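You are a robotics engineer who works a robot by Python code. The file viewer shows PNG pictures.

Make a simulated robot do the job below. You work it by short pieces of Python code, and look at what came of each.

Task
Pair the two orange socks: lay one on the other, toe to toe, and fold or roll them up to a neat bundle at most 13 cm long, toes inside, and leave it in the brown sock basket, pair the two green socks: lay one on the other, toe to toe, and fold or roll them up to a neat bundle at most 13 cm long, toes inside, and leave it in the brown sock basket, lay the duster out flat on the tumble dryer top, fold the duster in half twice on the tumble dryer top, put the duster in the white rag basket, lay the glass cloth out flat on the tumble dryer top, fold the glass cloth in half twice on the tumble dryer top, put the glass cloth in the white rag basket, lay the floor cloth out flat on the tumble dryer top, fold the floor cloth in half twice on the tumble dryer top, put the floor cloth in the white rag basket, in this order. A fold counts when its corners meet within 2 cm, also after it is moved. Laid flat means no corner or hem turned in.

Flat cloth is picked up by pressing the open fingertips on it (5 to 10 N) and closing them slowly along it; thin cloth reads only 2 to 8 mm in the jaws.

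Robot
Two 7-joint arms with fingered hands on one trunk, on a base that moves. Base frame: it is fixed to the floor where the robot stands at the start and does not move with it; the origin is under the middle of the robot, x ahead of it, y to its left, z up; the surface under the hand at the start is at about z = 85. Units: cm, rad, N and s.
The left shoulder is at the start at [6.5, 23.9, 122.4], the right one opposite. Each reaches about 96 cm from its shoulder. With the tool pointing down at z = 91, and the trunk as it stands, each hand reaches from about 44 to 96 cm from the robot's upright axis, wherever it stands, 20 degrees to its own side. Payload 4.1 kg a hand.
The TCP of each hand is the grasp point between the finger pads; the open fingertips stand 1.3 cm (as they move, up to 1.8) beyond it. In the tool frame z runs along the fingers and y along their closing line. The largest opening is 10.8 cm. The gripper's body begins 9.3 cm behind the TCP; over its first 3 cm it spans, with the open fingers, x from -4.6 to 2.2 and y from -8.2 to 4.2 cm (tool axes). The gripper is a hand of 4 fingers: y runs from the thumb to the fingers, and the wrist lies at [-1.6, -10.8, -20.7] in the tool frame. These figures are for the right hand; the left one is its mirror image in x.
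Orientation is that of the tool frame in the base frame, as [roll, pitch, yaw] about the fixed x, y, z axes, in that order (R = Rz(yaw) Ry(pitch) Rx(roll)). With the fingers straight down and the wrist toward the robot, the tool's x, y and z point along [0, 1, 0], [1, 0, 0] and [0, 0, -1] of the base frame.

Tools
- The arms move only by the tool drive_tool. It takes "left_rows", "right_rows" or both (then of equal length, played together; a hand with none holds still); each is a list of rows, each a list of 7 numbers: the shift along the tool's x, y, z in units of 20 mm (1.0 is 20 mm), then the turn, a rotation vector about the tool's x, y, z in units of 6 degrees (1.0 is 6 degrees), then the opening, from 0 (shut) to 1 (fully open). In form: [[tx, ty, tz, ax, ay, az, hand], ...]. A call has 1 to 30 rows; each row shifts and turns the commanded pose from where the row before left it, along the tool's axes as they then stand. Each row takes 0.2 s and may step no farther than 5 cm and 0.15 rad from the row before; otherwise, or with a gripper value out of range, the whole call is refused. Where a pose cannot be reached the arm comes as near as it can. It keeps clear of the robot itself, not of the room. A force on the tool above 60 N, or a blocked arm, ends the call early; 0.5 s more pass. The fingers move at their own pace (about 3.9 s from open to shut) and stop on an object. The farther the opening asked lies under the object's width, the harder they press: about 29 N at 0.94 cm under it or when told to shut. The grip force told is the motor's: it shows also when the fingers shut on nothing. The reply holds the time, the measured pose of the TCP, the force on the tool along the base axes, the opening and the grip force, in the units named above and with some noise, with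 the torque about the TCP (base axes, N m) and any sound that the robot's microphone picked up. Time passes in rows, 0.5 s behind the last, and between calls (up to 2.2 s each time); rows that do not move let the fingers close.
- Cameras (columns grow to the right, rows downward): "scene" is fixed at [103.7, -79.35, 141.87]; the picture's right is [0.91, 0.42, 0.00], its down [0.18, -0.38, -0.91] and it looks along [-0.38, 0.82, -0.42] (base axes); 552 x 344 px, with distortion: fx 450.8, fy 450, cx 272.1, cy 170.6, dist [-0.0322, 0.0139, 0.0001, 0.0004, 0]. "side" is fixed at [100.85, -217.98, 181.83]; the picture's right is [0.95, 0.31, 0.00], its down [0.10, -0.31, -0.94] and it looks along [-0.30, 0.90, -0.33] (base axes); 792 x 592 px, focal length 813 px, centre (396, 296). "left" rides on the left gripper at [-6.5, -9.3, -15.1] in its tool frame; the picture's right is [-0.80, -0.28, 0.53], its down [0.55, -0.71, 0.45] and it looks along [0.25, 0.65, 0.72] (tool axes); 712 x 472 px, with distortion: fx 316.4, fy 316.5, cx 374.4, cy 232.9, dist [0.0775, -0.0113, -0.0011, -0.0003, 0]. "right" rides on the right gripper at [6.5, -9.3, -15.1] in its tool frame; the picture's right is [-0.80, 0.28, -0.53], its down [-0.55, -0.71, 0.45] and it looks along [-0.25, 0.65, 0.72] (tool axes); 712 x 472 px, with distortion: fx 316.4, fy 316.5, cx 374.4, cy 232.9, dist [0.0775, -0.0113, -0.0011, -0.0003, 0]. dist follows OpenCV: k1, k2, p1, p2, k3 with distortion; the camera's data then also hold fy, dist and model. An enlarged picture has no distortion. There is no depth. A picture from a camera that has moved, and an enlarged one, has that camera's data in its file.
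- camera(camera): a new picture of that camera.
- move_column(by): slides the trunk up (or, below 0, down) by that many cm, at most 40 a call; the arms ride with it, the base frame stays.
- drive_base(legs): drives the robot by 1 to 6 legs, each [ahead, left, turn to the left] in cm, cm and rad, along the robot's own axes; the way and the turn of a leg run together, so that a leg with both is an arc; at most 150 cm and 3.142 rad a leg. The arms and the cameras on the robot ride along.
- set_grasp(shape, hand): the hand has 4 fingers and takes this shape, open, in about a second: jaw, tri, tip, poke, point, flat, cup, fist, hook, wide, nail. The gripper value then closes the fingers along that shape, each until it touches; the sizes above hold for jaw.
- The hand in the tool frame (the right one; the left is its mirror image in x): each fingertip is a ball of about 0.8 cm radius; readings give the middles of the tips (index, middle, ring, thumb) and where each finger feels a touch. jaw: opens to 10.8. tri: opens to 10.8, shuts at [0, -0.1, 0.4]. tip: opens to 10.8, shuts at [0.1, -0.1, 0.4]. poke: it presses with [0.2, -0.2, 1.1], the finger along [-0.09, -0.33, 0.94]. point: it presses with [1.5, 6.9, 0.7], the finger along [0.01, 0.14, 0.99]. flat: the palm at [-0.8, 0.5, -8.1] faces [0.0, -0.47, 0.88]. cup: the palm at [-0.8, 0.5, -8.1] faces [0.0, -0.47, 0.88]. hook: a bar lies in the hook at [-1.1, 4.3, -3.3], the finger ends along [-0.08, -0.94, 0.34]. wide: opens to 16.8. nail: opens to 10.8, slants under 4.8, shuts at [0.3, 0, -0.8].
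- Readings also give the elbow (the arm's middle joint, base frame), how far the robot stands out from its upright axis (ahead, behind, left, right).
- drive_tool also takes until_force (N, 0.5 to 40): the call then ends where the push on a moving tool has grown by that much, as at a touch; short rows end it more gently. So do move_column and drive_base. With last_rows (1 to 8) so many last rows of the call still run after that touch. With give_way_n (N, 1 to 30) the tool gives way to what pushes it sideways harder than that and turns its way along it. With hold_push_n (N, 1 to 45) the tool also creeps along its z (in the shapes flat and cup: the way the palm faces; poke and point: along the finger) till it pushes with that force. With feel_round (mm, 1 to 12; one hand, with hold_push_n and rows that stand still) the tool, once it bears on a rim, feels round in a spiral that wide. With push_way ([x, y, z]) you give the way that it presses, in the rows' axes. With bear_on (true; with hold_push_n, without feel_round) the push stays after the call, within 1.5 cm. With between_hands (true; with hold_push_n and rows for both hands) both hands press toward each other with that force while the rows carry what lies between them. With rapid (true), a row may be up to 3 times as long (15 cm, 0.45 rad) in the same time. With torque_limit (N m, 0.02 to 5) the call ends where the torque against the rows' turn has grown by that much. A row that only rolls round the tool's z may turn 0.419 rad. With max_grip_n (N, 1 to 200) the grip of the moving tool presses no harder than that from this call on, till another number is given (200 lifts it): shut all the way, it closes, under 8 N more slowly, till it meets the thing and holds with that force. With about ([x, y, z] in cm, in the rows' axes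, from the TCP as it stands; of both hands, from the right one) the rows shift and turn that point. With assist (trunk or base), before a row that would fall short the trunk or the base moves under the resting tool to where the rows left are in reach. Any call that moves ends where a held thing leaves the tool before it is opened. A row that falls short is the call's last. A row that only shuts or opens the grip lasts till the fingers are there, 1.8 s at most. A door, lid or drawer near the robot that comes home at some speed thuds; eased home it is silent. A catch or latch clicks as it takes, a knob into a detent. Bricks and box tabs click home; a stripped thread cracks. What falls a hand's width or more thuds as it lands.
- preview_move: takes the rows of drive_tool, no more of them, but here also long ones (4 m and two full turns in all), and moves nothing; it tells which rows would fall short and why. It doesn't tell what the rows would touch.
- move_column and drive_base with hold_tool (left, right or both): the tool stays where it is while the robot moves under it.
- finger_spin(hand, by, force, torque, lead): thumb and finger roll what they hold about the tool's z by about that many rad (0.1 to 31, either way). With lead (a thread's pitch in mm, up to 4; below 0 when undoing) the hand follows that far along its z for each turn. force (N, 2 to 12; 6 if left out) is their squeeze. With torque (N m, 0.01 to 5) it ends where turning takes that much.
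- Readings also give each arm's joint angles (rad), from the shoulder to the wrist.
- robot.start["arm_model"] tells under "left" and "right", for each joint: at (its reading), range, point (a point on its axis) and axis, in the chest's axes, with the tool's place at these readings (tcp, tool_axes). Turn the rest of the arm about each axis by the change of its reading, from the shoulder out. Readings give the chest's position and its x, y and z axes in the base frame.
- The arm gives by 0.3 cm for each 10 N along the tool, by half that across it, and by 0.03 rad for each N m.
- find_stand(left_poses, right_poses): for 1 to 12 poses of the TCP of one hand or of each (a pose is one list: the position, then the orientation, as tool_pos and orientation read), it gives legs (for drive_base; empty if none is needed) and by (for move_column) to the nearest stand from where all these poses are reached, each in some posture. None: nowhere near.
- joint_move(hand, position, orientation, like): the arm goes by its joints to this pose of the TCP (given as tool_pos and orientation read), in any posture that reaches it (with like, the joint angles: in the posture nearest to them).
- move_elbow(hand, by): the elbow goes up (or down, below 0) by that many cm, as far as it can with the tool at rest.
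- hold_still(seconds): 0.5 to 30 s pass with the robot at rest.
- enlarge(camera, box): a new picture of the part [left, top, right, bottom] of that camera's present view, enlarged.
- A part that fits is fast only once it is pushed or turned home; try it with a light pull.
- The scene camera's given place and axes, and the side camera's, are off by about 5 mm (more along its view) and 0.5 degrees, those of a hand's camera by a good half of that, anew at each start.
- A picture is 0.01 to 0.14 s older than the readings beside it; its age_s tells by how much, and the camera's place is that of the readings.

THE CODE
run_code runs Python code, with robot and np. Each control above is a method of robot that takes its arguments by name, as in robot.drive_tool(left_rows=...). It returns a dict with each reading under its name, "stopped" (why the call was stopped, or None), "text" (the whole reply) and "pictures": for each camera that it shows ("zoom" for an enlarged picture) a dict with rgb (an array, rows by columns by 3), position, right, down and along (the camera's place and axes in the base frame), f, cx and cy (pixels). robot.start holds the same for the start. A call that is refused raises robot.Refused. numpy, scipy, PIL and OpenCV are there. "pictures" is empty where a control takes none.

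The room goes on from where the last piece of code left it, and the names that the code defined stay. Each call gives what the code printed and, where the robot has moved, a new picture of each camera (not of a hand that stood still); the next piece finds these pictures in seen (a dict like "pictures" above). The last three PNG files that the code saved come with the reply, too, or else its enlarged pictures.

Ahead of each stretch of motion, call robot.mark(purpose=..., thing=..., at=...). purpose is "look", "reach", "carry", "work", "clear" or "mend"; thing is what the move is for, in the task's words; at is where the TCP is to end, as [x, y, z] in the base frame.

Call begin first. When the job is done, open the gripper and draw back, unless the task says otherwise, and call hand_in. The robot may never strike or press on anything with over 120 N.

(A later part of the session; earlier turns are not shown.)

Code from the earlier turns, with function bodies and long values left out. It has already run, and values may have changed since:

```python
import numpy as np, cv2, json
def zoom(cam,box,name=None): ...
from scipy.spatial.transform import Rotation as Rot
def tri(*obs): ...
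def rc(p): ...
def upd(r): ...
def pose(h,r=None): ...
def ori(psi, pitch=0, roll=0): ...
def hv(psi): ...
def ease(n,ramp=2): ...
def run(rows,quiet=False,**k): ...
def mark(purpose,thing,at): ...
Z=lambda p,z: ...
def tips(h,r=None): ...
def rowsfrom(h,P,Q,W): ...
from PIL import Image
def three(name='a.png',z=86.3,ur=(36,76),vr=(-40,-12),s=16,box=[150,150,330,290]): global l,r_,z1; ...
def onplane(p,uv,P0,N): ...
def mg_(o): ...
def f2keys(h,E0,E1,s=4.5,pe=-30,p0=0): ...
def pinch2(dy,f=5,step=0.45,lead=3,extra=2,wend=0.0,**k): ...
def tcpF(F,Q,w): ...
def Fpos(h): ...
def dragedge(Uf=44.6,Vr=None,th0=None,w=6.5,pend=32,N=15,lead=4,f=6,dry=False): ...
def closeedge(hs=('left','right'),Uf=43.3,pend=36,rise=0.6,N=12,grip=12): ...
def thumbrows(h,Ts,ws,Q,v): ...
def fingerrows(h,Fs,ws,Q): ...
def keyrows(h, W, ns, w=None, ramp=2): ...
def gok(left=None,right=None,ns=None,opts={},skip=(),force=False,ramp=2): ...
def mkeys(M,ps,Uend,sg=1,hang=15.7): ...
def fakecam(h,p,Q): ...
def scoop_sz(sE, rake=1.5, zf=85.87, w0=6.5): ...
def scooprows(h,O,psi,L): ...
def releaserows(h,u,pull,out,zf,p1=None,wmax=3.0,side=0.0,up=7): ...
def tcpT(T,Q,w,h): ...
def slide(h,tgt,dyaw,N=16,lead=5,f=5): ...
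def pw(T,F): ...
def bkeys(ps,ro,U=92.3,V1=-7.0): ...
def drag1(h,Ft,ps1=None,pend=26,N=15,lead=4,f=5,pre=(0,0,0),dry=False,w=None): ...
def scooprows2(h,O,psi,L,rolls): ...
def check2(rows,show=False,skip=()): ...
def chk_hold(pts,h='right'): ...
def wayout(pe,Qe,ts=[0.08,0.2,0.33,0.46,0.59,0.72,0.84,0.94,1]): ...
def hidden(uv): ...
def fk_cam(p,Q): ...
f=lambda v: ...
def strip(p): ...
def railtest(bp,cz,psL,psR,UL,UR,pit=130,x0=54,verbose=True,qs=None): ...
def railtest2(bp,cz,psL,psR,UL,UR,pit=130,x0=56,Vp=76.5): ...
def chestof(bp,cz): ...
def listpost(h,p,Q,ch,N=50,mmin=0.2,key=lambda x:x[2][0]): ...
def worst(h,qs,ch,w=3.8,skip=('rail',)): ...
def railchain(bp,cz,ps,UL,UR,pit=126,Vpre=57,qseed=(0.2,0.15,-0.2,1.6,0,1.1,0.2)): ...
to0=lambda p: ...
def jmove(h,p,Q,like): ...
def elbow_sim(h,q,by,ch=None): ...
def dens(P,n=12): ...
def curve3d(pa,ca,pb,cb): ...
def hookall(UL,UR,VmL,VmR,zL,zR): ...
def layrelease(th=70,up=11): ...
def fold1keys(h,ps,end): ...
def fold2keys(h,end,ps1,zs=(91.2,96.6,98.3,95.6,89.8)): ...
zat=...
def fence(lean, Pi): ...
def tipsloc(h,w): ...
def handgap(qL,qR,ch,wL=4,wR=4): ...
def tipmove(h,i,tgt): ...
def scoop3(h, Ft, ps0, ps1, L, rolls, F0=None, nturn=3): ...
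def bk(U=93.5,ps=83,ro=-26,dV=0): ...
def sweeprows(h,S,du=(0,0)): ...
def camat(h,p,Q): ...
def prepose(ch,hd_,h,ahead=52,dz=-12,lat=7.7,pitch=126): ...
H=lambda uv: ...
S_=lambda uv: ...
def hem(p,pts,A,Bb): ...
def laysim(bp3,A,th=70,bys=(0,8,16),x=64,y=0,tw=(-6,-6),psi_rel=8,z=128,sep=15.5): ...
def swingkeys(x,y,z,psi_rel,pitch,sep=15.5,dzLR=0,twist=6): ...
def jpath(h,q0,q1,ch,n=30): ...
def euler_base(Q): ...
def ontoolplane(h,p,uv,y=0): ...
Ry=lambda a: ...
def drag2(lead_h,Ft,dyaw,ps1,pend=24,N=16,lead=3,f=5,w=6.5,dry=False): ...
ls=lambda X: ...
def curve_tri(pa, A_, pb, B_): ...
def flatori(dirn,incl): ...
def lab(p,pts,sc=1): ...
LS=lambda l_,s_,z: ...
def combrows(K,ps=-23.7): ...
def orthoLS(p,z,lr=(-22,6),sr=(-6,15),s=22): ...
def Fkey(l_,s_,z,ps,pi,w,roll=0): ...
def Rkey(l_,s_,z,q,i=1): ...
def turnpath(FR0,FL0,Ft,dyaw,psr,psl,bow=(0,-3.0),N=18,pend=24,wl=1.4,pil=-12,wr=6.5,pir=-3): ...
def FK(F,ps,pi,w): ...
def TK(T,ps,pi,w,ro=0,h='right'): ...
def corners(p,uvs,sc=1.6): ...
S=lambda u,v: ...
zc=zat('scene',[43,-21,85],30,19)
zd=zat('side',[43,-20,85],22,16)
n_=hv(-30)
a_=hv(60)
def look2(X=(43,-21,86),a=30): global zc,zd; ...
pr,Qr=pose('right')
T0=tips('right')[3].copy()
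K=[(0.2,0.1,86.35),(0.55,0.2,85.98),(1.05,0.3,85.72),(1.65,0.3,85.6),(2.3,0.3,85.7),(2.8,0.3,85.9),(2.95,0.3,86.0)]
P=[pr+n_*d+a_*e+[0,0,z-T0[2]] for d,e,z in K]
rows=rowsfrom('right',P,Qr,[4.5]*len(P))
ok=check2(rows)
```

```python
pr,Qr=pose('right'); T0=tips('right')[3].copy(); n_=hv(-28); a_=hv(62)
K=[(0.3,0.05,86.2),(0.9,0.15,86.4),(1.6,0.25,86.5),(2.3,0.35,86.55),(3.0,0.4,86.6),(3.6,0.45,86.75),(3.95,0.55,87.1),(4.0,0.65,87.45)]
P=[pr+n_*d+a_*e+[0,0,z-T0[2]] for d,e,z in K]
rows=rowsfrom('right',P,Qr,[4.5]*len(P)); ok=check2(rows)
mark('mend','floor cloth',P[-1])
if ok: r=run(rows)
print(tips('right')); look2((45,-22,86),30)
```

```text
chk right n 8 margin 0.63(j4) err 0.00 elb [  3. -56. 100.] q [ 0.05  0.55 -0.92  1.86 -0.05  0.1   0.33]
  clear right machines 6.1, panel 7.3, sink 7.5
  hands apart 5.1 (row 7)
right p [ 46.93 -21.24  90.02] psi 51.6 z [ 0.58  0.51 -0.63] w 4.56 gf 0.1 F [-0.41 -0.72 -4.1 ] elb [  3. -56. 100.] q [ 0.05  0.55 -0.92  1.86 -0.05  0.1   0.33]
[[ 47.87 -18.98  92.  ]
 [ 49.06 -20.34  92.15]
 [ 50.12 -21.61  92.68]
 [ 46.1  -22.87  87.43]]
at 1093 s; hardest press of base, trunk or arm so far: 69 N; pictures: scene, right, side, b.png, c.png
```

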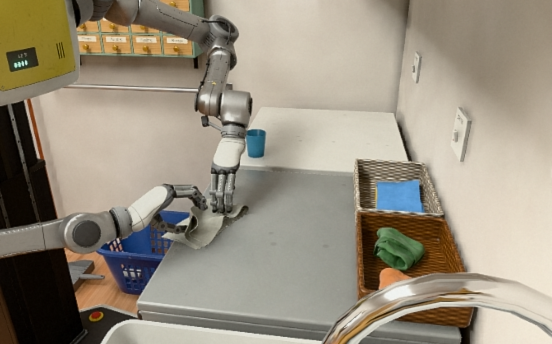

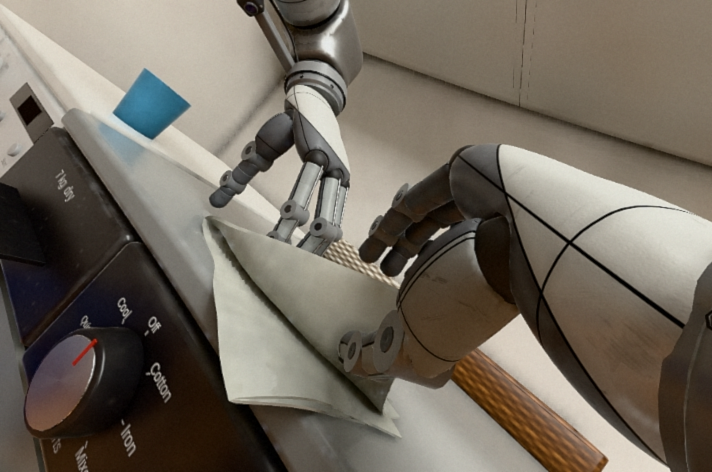

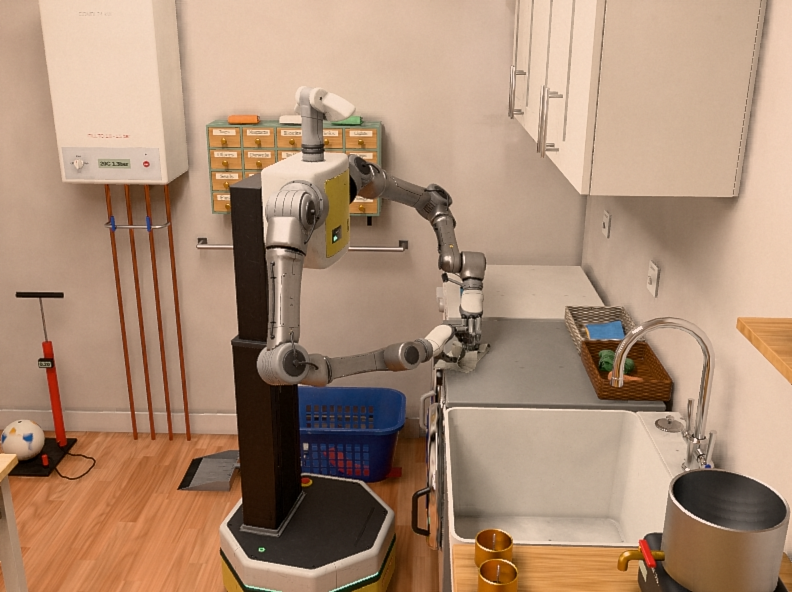

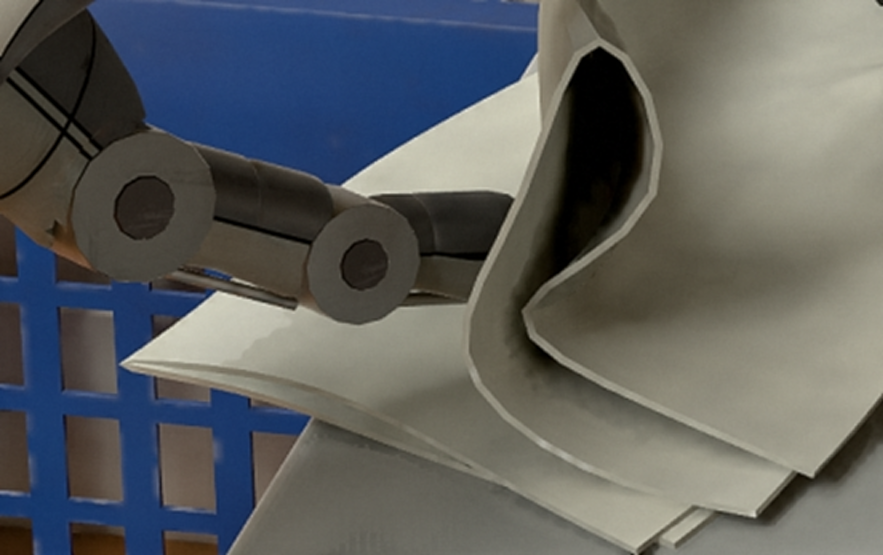

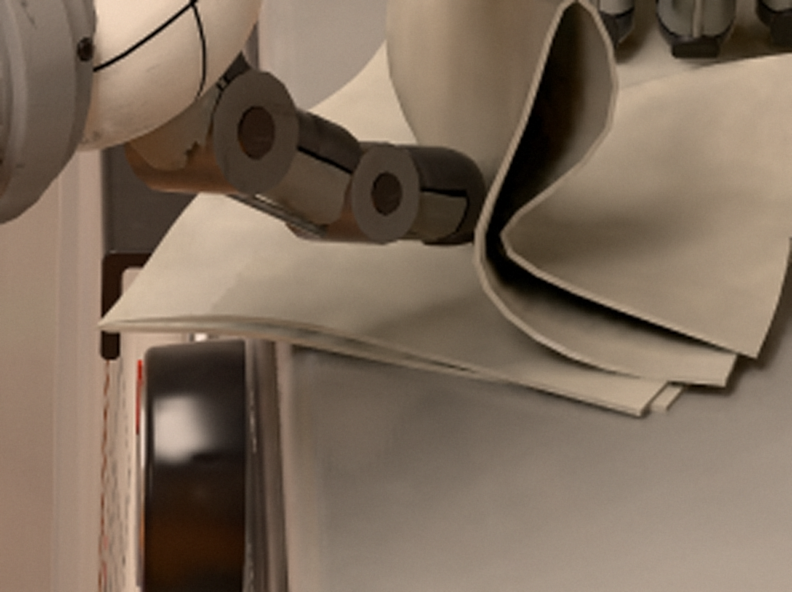

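```python
pr,Qr=pose('right'); T0=tips('right')[3].copy()
K=[(-0.25,0,87.3),(-0.8,-0.05,86.95),(-1.4,-0.1,86.65),(-2.0,-0.1,86.45),(-2.45,-0.1,86.35),(-2.6,-0.1,86.35)]
P=[pr+n_*d+a_*e+[0,0,z-T0[2]] for d,e,z in K]
rows=rowsfrom('right',P,Qr,[4.5]*len(P)); ok=check2(rows)
mark('mend','floor cloth',P[-1])
if ok: r=run(rows)
print(tips('right')); look2((45.5,-22,86),32)
```

```text
chk right n 6 margin 0.65(j4) err 0.00 elb [  1. -55.  99.] q [-0.01  0.53 -0.93  1.87 -0.08  0.11  0.29]
  clear right machines 6.2, panel 7.6, sink 7.7
  hands apart 5.1 (row 1)
right p [ 44.57 -20.1   88.98] psi 51.6 z [ 0.58  0.51 -0.63] w 4.56 gf 0.0 F [ 2.13 -0.91 -4.7 ] elb [  1. -54.  99.] q [-0.01  0.53 -0.93  1.87 -0.08  0.11  0.29]
[[ 45.51 -17.83  90.96]
 [ 46.7  -19.19  91.11]
 [ 47.76 -20.46  91.64]
 [ 43.74 -21.73  86.39]]
at 1095 s; hardest press of base, trunk or arm so far: 69 N; pictures: scene, right, side, b.png, c.png
```

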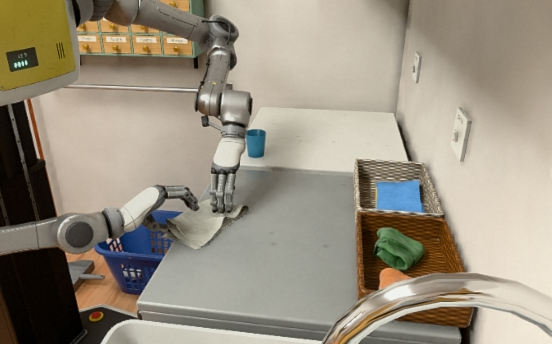

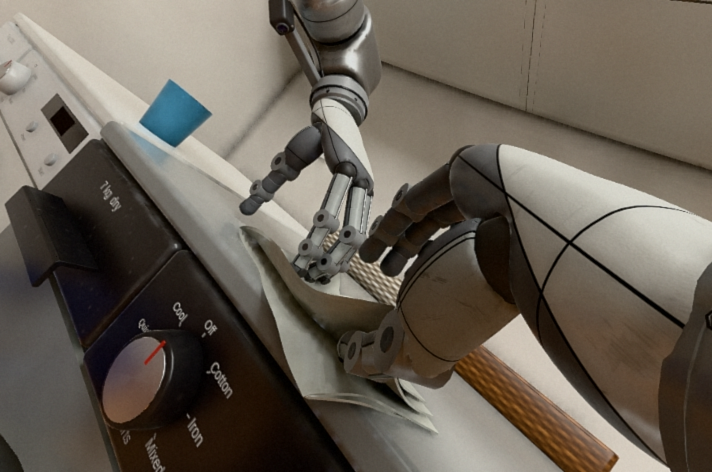

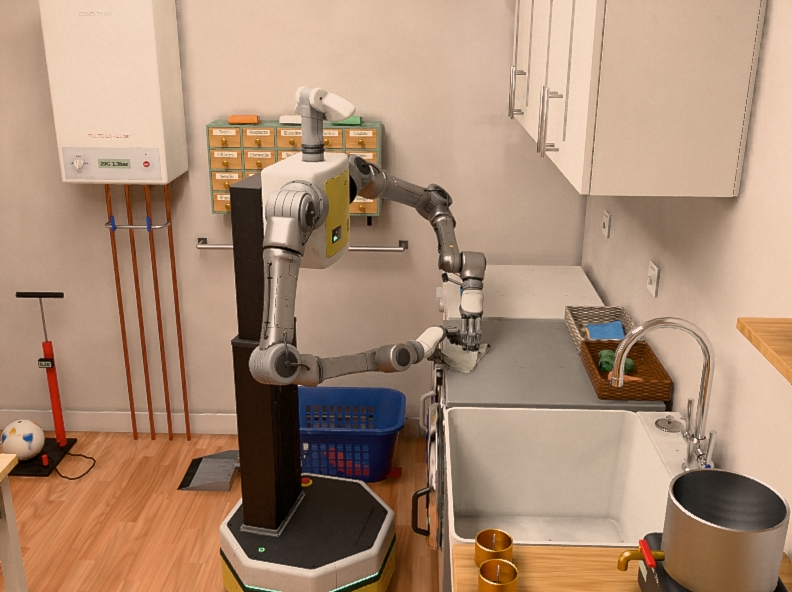

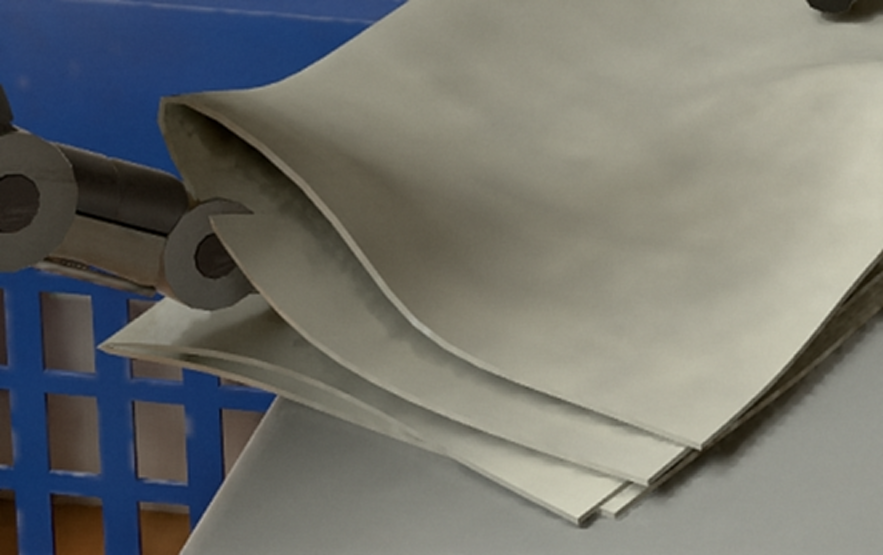

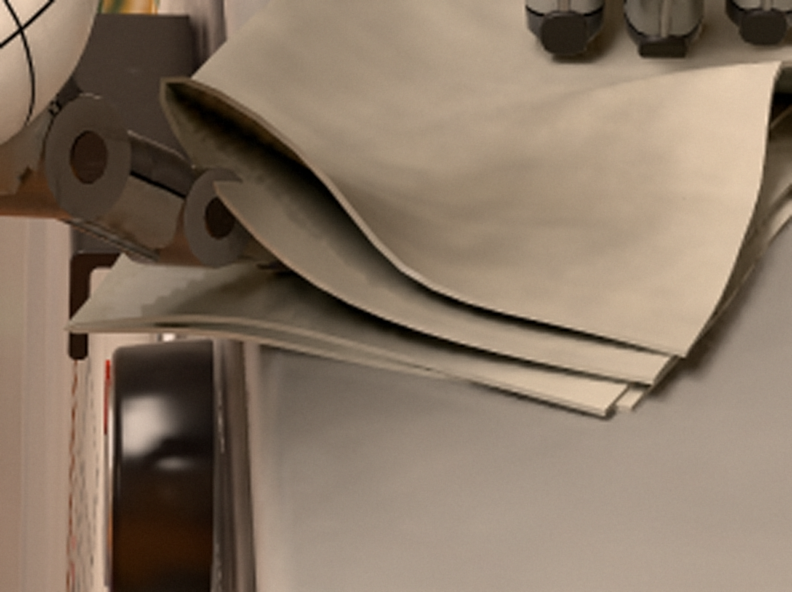

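```python
pr,Qr=pose('right'); T0=tips('right')[3].copy()
K=[(0,-0.3,86.39),(-0.05,-0.9,86.35),(-0.15,-1.6,86.3),(-0.3,-2.3,86.25),(-0.5,-3.0,86.1),(-0.8,-3.6,85.9),(-1.0,-3.9,85.8)]
Qs=[ori(52,pi,ro) for pi,ro in ((50,-8),(50,-8),(49,-8),(47,-7),(44,-6),(41,-5),(39,-4))]
P=[Z(T0+n_*d+a_*e,z)-q@tipsloc('right',4.5)[3] for (d,e,z),q in zip(K,Qs)]
print(P[0]-pr)
rows=rowsfrom('right',P,Qs,[4.5]*len(P)); ok=check2(rows)
mark('clear','floor cloth',P[-1])
if ok: r=run(rows)
print(tips('right')); look2((47,-20,86),38)
```

```text
[-0.13 -0.25 -0.09]
 chk right n 7 margin 0.53(j4) err 0.00 elb [  3. -61. 103.] q [ 0.09  0.71 -1.04  1.99 -0.04 -0.08  0.41]
  clear right machines 6.3, panel 7.8, sink 9.2
  hands apart 5.5 (row 0)
right p [ 42.09 -22.83  87.9 ] psi 52.1 z [ 0.44  0.45 -0.78] w 4.56 gf 0.1 F [ 1.33 -1.93 -3.2 ] elb [  3. -60. 103.] q [ 0.08  0.71 -1.03  1.99 -0.04 -0.08  0.41]
[[ 43.18 -20.29  89.41]
 [ 44.46 -21.56  89.54]
 [ 45.67 -22.71  90.04]
 [ 40.99 -24.72  85.77]]
at 1097 s; hardest press of base, trunk or arm so far: 69 N; pictures: scene, right, side, b.png, c.png
```

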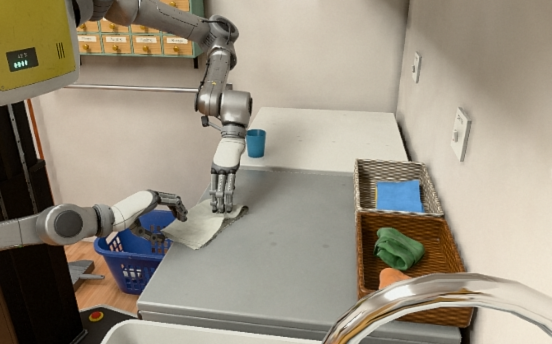

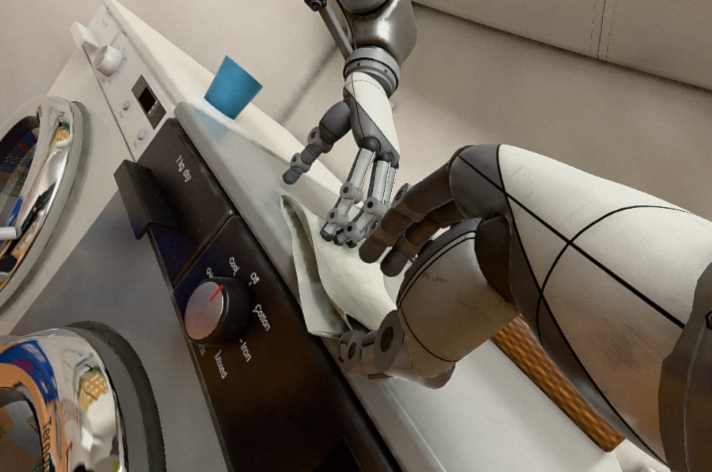

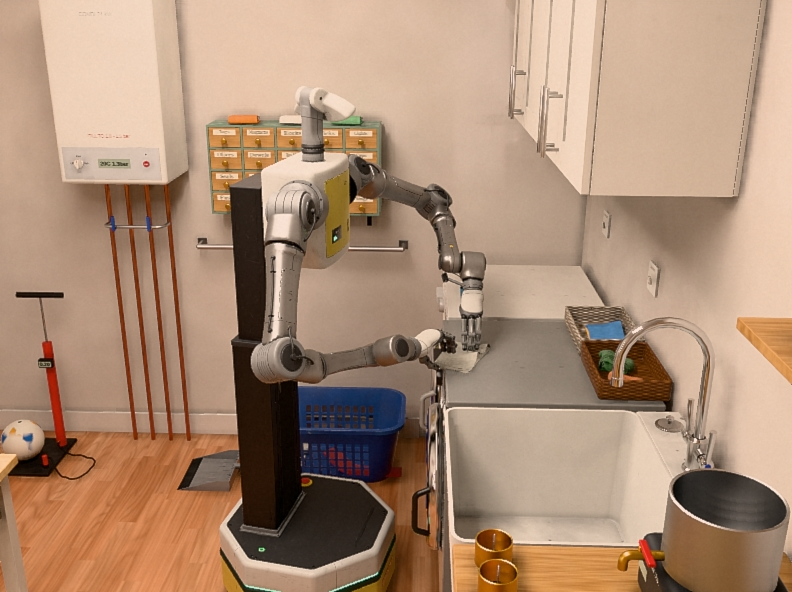

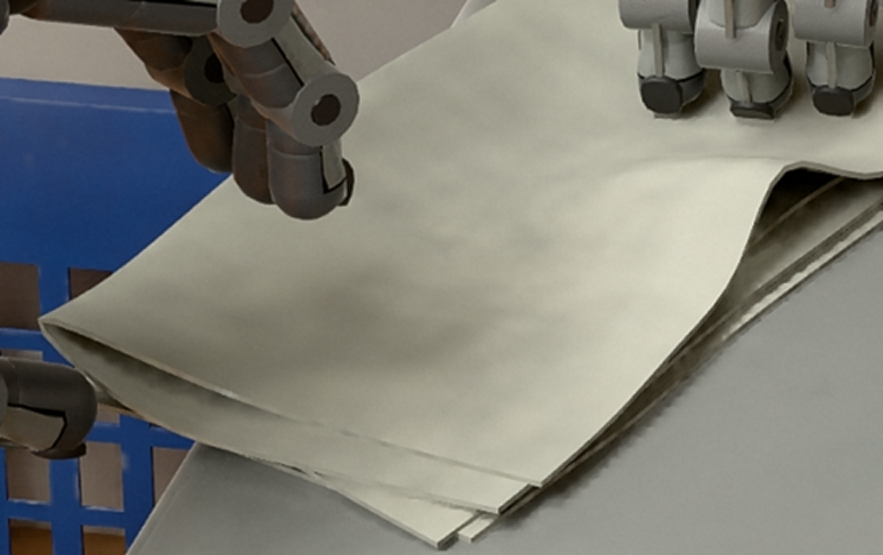

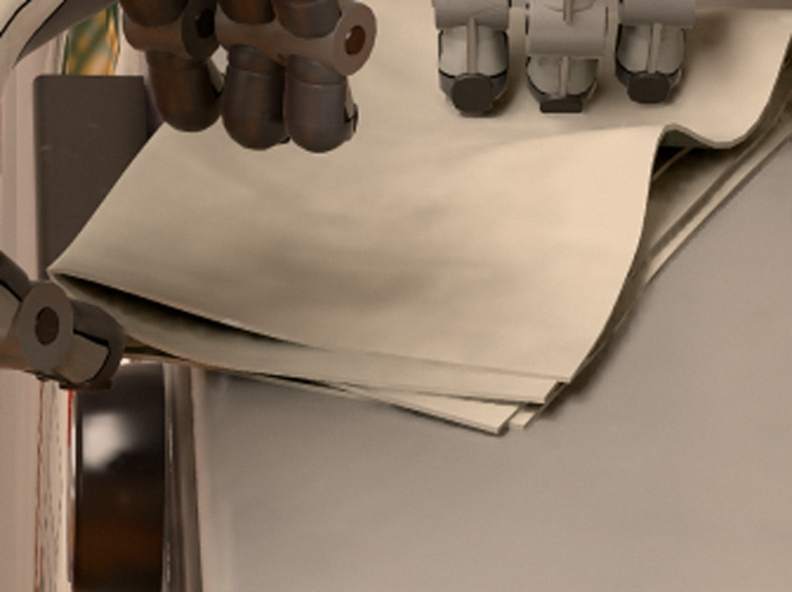

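```python
OFF=np.array([0.21,0.37,-0.76]); pts={}
for n,a,b in [('top',S(39,321),(47,272)),('L4',S(541,486),(569,381)),('L3',S(497,512),(544,402)),('L2',S(441,546),(499,432)),('L1',S(469,540),(522,426)),('ruck',S(795,165),(668,126))]:
    X,e=tri((zc,a),(zd,b)); pts[n]=X+OFF; print(n,X+OFF,e)
for n in pts: d=pts[n]-pts['L2']; print(n,'l %.2f s %.2f z %.2f'%(-d@a_,d@n_,d[2]))
za=rc(zoom('right',[270,180,430,360])); Image.fromarray(za['rgb']).save('b.png')
three('a.png',85.6,(34,62),(-32,2),16,[130,160,290,280])
z2=zat('scene',[53,-12,86],30,19); Image.fromarray(cv2.resize(z2['rgb'],None,fx=1.6,fy=1.6,interpolation=cv2.INTER_CUBIC)).save('c.png')
print(tips('left'))
```

```text
top [ 40.16 -23.27  86.68] [0.56, 0.56]
L4 [ 50.69 -25.33  85.42] [0.59, 0.59]
L3 [ 50.14 -26.28  85.4 ] [0.57, 0.57]
L2 [ 49.24 -26.96  85.02] [0.58, 0.58]
L1 [ 49.71 -26.73  85.05] [0.59, 0.59]
ruck [ 53.09 -15.34  86.73] [0.6, 0.6]
top l 1.01 s -9.75 z 1.66
L4 l -2.12 s 0.51 z 0.40
L3 l -1.02 s 0.48 z 0.38
L2 l 0.00 s 0.00 z 0.00
L1 l -0.42 s 0.31 z 0.03
ruck l -12.06 s -2.06 z 1.71
[[ 49.28 -11.08  86.18]
 [ 51.16 -11.15  86.14]
 [ 53.04 -11.15  86.44]
 [ 50.89   0.36  86.56]]
at 1097 s; hardest press of base, trunk or arm so far: 69 N; pictures: b.png, a.png, c.png
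```

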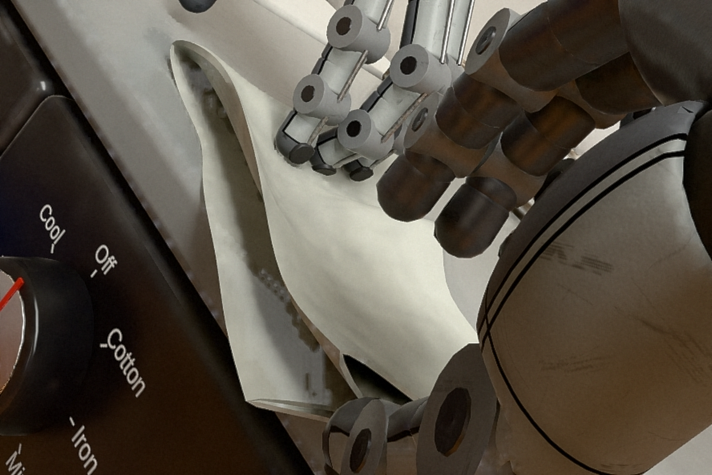

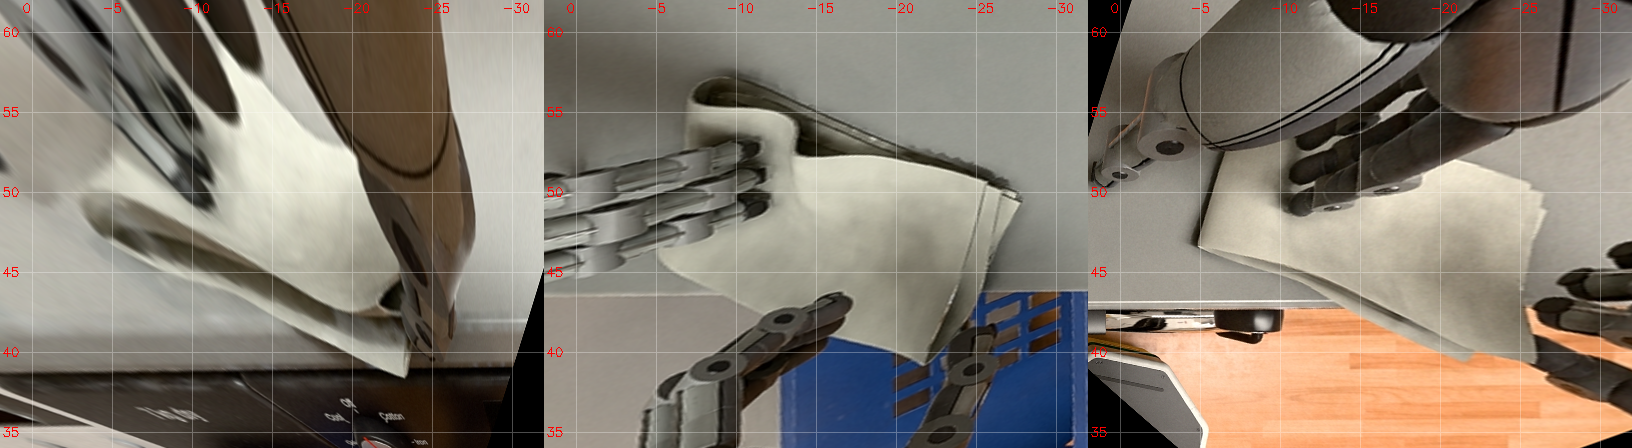

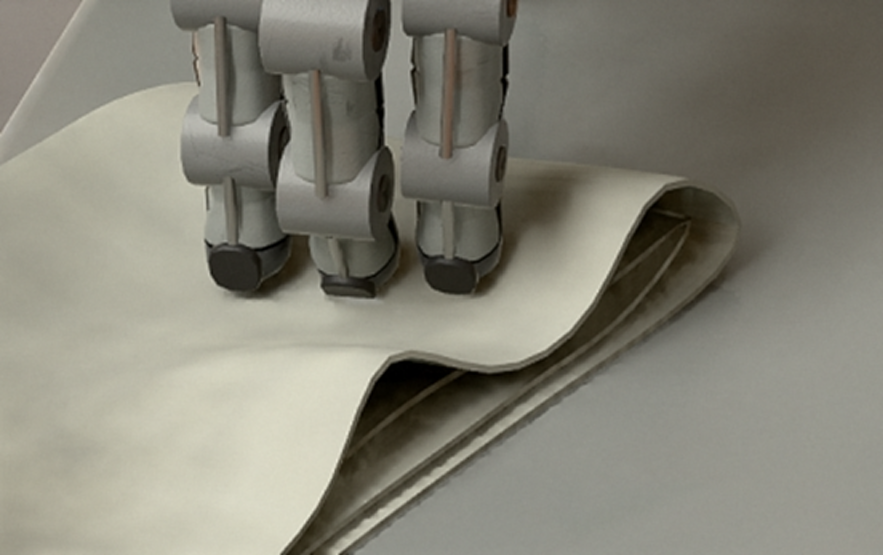

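```python
def FK(F,ps,pi,w,ro=0): q=ori(ps,pi,ro); return (tcpF(F,q,w),q,w)
u_=hv(-114); Fa=np.array([49.05,-21.5,0])
WR=[FK(Z((46.3,-22.0),90.6),56,20,5.5,0),FK(Z(Fa,88.6),62,0,6.5,3),FK(Z(Fa,86.6),63,-4,6.5,4)]
for k in WR: print((tipsloc('right',k[2])@k[1].T+k[0]).round(1).tolist())
mark('mend','floor cloth',WR[-1][0])
r=gok(right=WR,ns=[3,3,3])
if r and not r['stopped']:
    print(tips('right')); pr,Qr=pose('right'); dz=86.17-tips('right')[1][2]
    P=[pr+u_*d+[0,0,z] for d,z in ((0,dz*0.6),(0.05,dz),(0.3,dz),(0.65,dz),(0.95,dz),(1.05,dz))]
    r=run(rowsfrom('right',P,Qr,[6.5]*len(P)))
print(tips('right')); look2((48,-20,86),38)
```

```text
[[45.6, -21.5, 90.6], [47.1, -22.5, 90.6], [48.6, -23.6, 90.9], [42.8, -27.8, 88.3]]
[[48.3, -21.1, 88.6], [49.9, -21.9, 88.5], [51.5, -22.8, 88.8], [45.6, -28.9, 88.7]]
[[48.3, -21.1, 86.6], [49.9, -21.9, 86.5], [51.6, -22.7, 86.7], [45.8, -28.9, 87.3]]
 chk right n 11 margin 0.40(j4) err 0.00 elb [ 31. -62. 123.] q [ 1.11  0.78 -1.74  2.    0.82 -0.55  0.47]
  clear right machines 7.5, panel 9.2, sink 10.1
  hands apart 4.3 (row 10)
  step 1.2 cm 7.1 deg
right p [ 47.3  -24.96  87.24] psi 63.3 z [-0.1  -0.03 -0.99] w 6.31 gf 0.0 F [ 2.35 -0.86 -0.9 ] elb [ 32. -62. 124.] q [ 1.12  0.78 -1.76  2.    0.81 -0.53  0.48]
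[[ 48.29 -20.98  86.69]
 [ 49.91 -21.86  86.5 ]
 [ 51.53 -22.44  86.8 ]
 [ 45.82 -28.79  87.14]]
right p [ 46.89 -25.82  87.13] psi 63.3 z [-0.09 -0.02 -1.  ] w 6.47 gf 0.0 F [2.77 0.26 0.6 ] elb [ 31. -63. 124.] q [ 1.11  0.81 -1.76  2.01  0.8  -0.52  0.47]
[[ 47.89 -21.84  86.6 ]
 [ 49.55 -22.56  86.38]
 [ 51.12 -23.3   86.73]
 [ 45.41 -29.65  87.  ]]
at 1101 s; hardest press of base, trunk or arm so far: 69 N; pictures: scene, right, side, b.png, c.png
```

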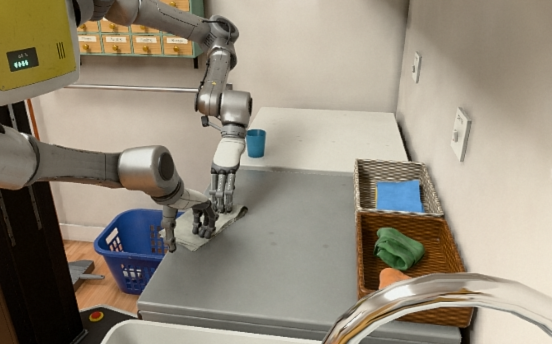

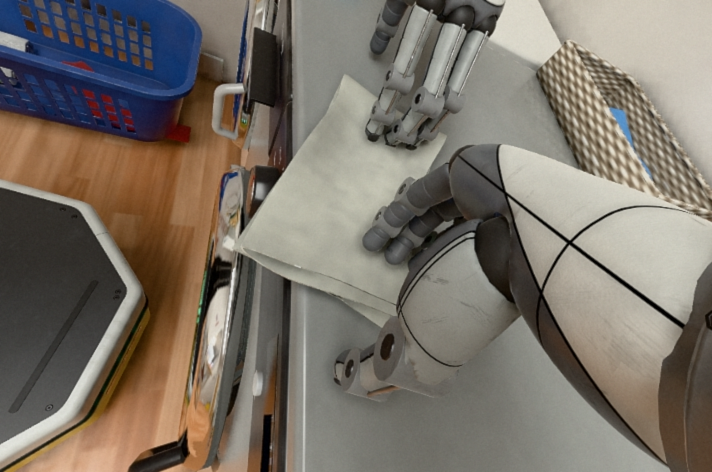

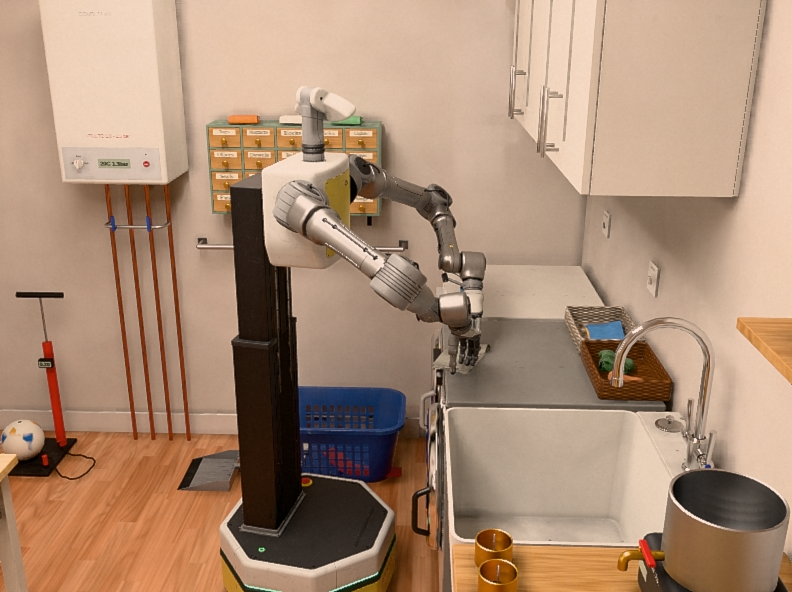

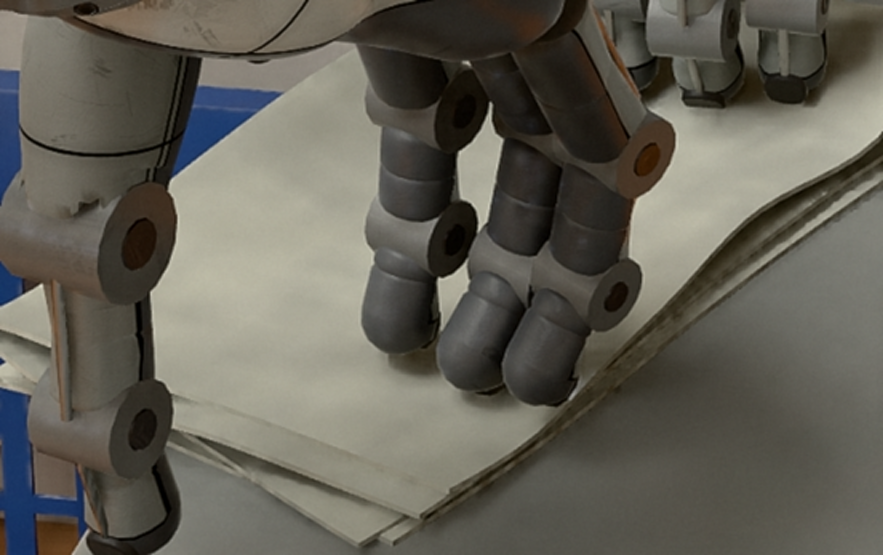

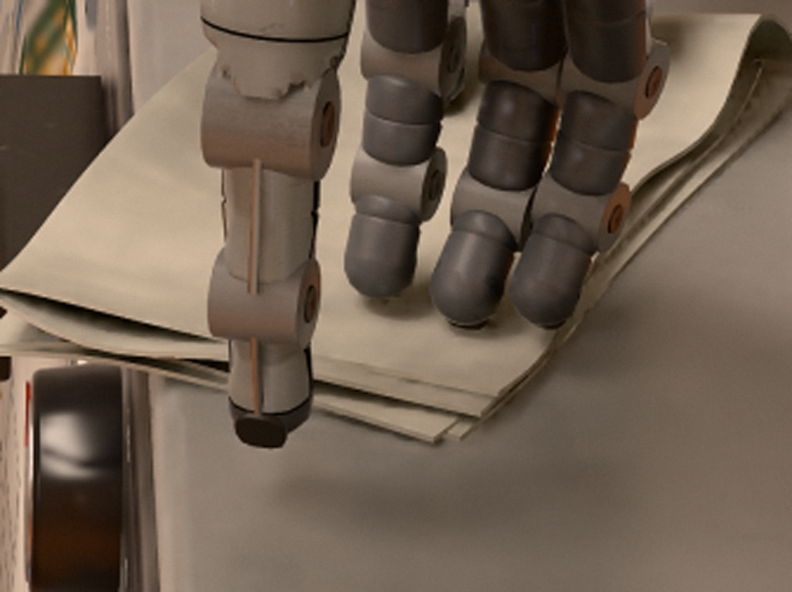

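```python
def meas(L,ax=66):
    pts={}
    for n,a,b in L:
        X,e=tri((zc,S(*a)),(zd,b)); pts[n]=X+OFF
    for n in pts: d=pts[n]-pts['L2']; print(n,pts[n],'l %.2f s %.2f z %.2f'%(-d@hv(ax),d@hv(ax-90),d[2]))
    return pts
pts=meas([('L4',(450,492),(500,396)),('L3',(420,518),(484,417)),('L2',(360,544),(434,441)),('L1',(390,543),(459,438))])
print(tips('left')); print(robot.hold_still(seconds=0.5)['text'][:900])
za=rc(zoom('right',[220,200,420,345])); Image.fromarray(za['rgb']).save('a.png')
z2=zat('scene',[53,-13,86],30,19); Image.fromarray(cv2.resize(z2['rgb'],None,fx=1.6,fy=1.6,interpolation=cv2.INTER_CUBIC)).save('c.png')
three('b.png',85.6,(34,62),(-32,2),16,[130,160,290,280])
```

```text
L4 [ 50.11 -26.14  85.48] l -1.74 s 0.70 z 0.41
L3 [ 49.76 -26.89  85.36] l -0.91 s 0.69 z 0.30
L2 [ 48.76 -27.44  85.06] l 0.00 s 0.00 z 0.00
L1 [ 49.27 -27.28  85.05] l -0.36 s 0.40 z -0.01
[[ 49.27 -11.06  86.21]
 [ 51.15 -11.13  86.17]
 [ 52.97 -11.22  86.61]
 [ 50.89   0.37  86.59]]
time: 1101.9
left_tool_pos: [49.76, 8.3, 86.7]
left_orientation: [-3.122, -0.002, 0.277]
left_contact_force: [-1.4, -2.3, 5.2]
left_mean force: [-1.42, -2.34, 5.28]
left_moment: [-0.12, -0.43, -0.09]
left_width: 10.01
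left_grasp_force: 0.0
left_shape: jaw
left_fingertips: [[-0.92, 5.7, 0.42], [0.96, 5.78, 0.46], [2.78, 5.87, 0.02], [0.75, -5.73, 0.26]]
left_joint angles: [0.714, 1.066, -1.33, 2.108, 1.056, -0.637, -0.171]
left_elbow: [28.2, 43.7, 120.3]
right_tool_pos: [52.17, -12.31, 87.03]
right_orientation: [-3.08, -0.073, 2.945]
right_contact_force: [4.1, 1.3, -0.3]
right_mean force: [2.75, 1.93, 0.02]
right_moment: [0.25, 0.57, 0.28]
right_width: 6.43
right_grasp_force: 0.0
right_shape: jaw
right_fingertips: [[0.88, 4.03, 0.35], [-1.04, 3.98, 0.4], [-2.65, 4.17, -0.04], [-0.42, -4.07, 0.34]]
right_joint angles: [1.11, 0.806, -1.761, 2.004, 0.803, -0.515, 0.466]
right_elbow: [46.8, -
at 1102 s; hardest press of base, trunk or arm so far: 69 N; pictures: scene, side, a.png, c.png, b.png
```

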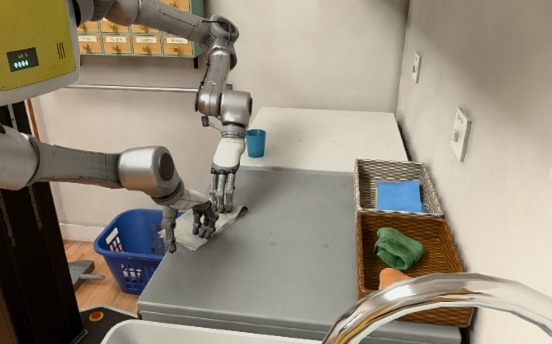

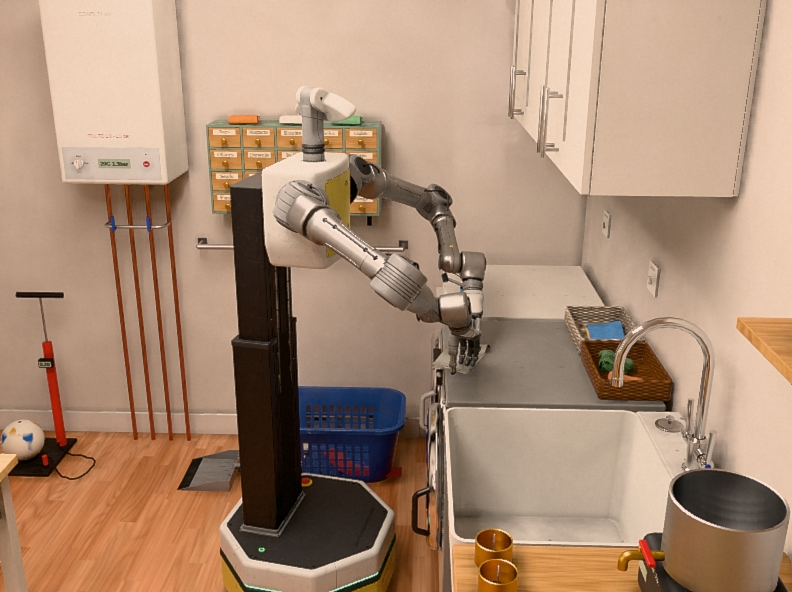

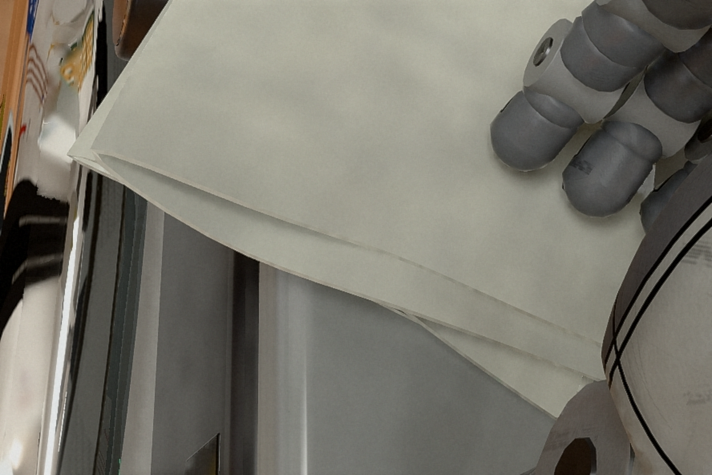

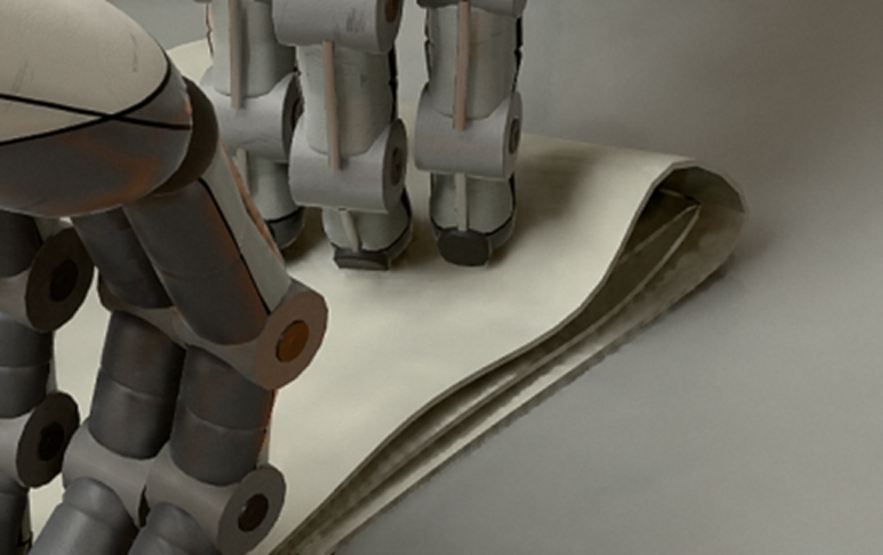

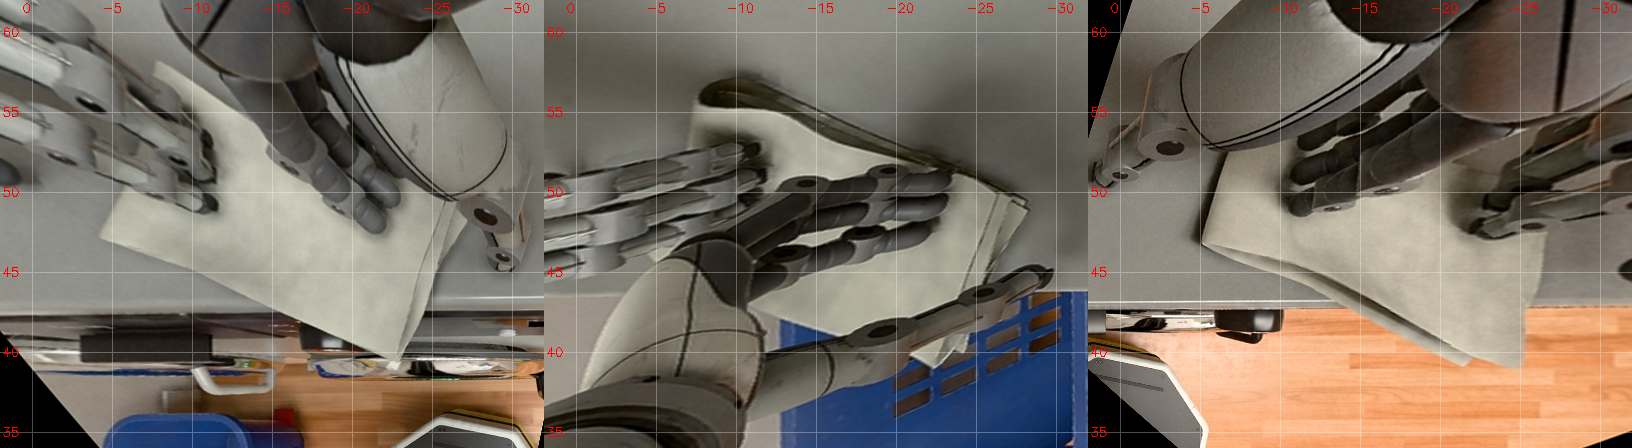

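```python
upd(robot.hold_still(seconds=0.5)) if False else None
pl,Ql=pose('left'); pr,Qr=pose('right'); C0=Z(Fpos('left'),0)
ts=[0,0]+list(ease(8,2))+[1]; PR=[];PL=[];QR=[];QL=[]
for t in ts:
    R=Rot.from_euler('z',-13*t,degrees=True).as_matrix()
    PR.append(C0+R@(pr-C0)+[0,0,-0.08]); PL.append(C0+R@(pl-C0)); QR.append(R@Qr); QL.append(R@Ql)
rows=rowsfrom('right',PR,QR,[6.5]*len(ts)); rows.update(rowsfrom('left',PL,QL,[10]*len(ts)))
ok=check2(rows); t=robot.preview_move(**rows)['text']; print(t[:40])
mark('carry','floor cloth',PR[-1])
if ok and 'every row' in t: r=run(rows,hold_push_n=4)
print(tips('left'),tips('right')); look2((44,-20,86),38)
three('a.png',85.6,(34,62),(-32,2),16,[130,160,290,280])
```

```text
chk right n 11 margin 0.40(j4) err 0.00 elb [ 27. -64. 118.] q [ 0.9   0.81 -1.62  2.12  0.5  -0.75  0.77]
  clear right machines 8.1, panel 10.7, doors 14.2
 chk left n 11 margin 0.41(j4) err 0.00 elb [ 42.  32. 123.] q [ 0.86  1.05 -1.4   2.02  1.41 -0.65 -0.58]
  clear left machines 8.0, panel 12.5, cup 14.4
  hands apart 5.1 (row 1)
every row is in reach
left fingertips at
right p [ 43.8  -24.85  86.97] psi 50.2 z [-0.09  0.   -1.  ] w 6.45 gf 0.0 F [4.37 0.03 2.3 ] elb [ 26. -64. 118.] q [ 0.89  0.81 -1.61  2.11  0.49 -0.75  0.77]
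left p [51.46 -5.56 86.72] psi -102.9 z [ 0.    0.01 -1.  ] w 10.01 gf 0.0 F [-2.47  1.21  4.3 ] elb [ 42.  32. 123.] q [ 0.85  1.04 -1.39  2.02  1.43 -0.65 -0.6 ]
[[ 49.29 -10.91  86.22]
 [ 51.11 -11.29  86.3 ]
 [ 52.86 -11.91  86.62]
 [ 53.47  -0.14  86.54]] [[ 45.67 -21.2   86.46]
 [ 47.02 -22.36  86.31]
 [ 48.49 -23.36  86.59]
 [ 41.49 -28.24  86.83]]
at 1105 s; hardest press of base, trunk or arm so far: 69 N; pictures: scene, right, left, side, b.png, c.png, a.png
```

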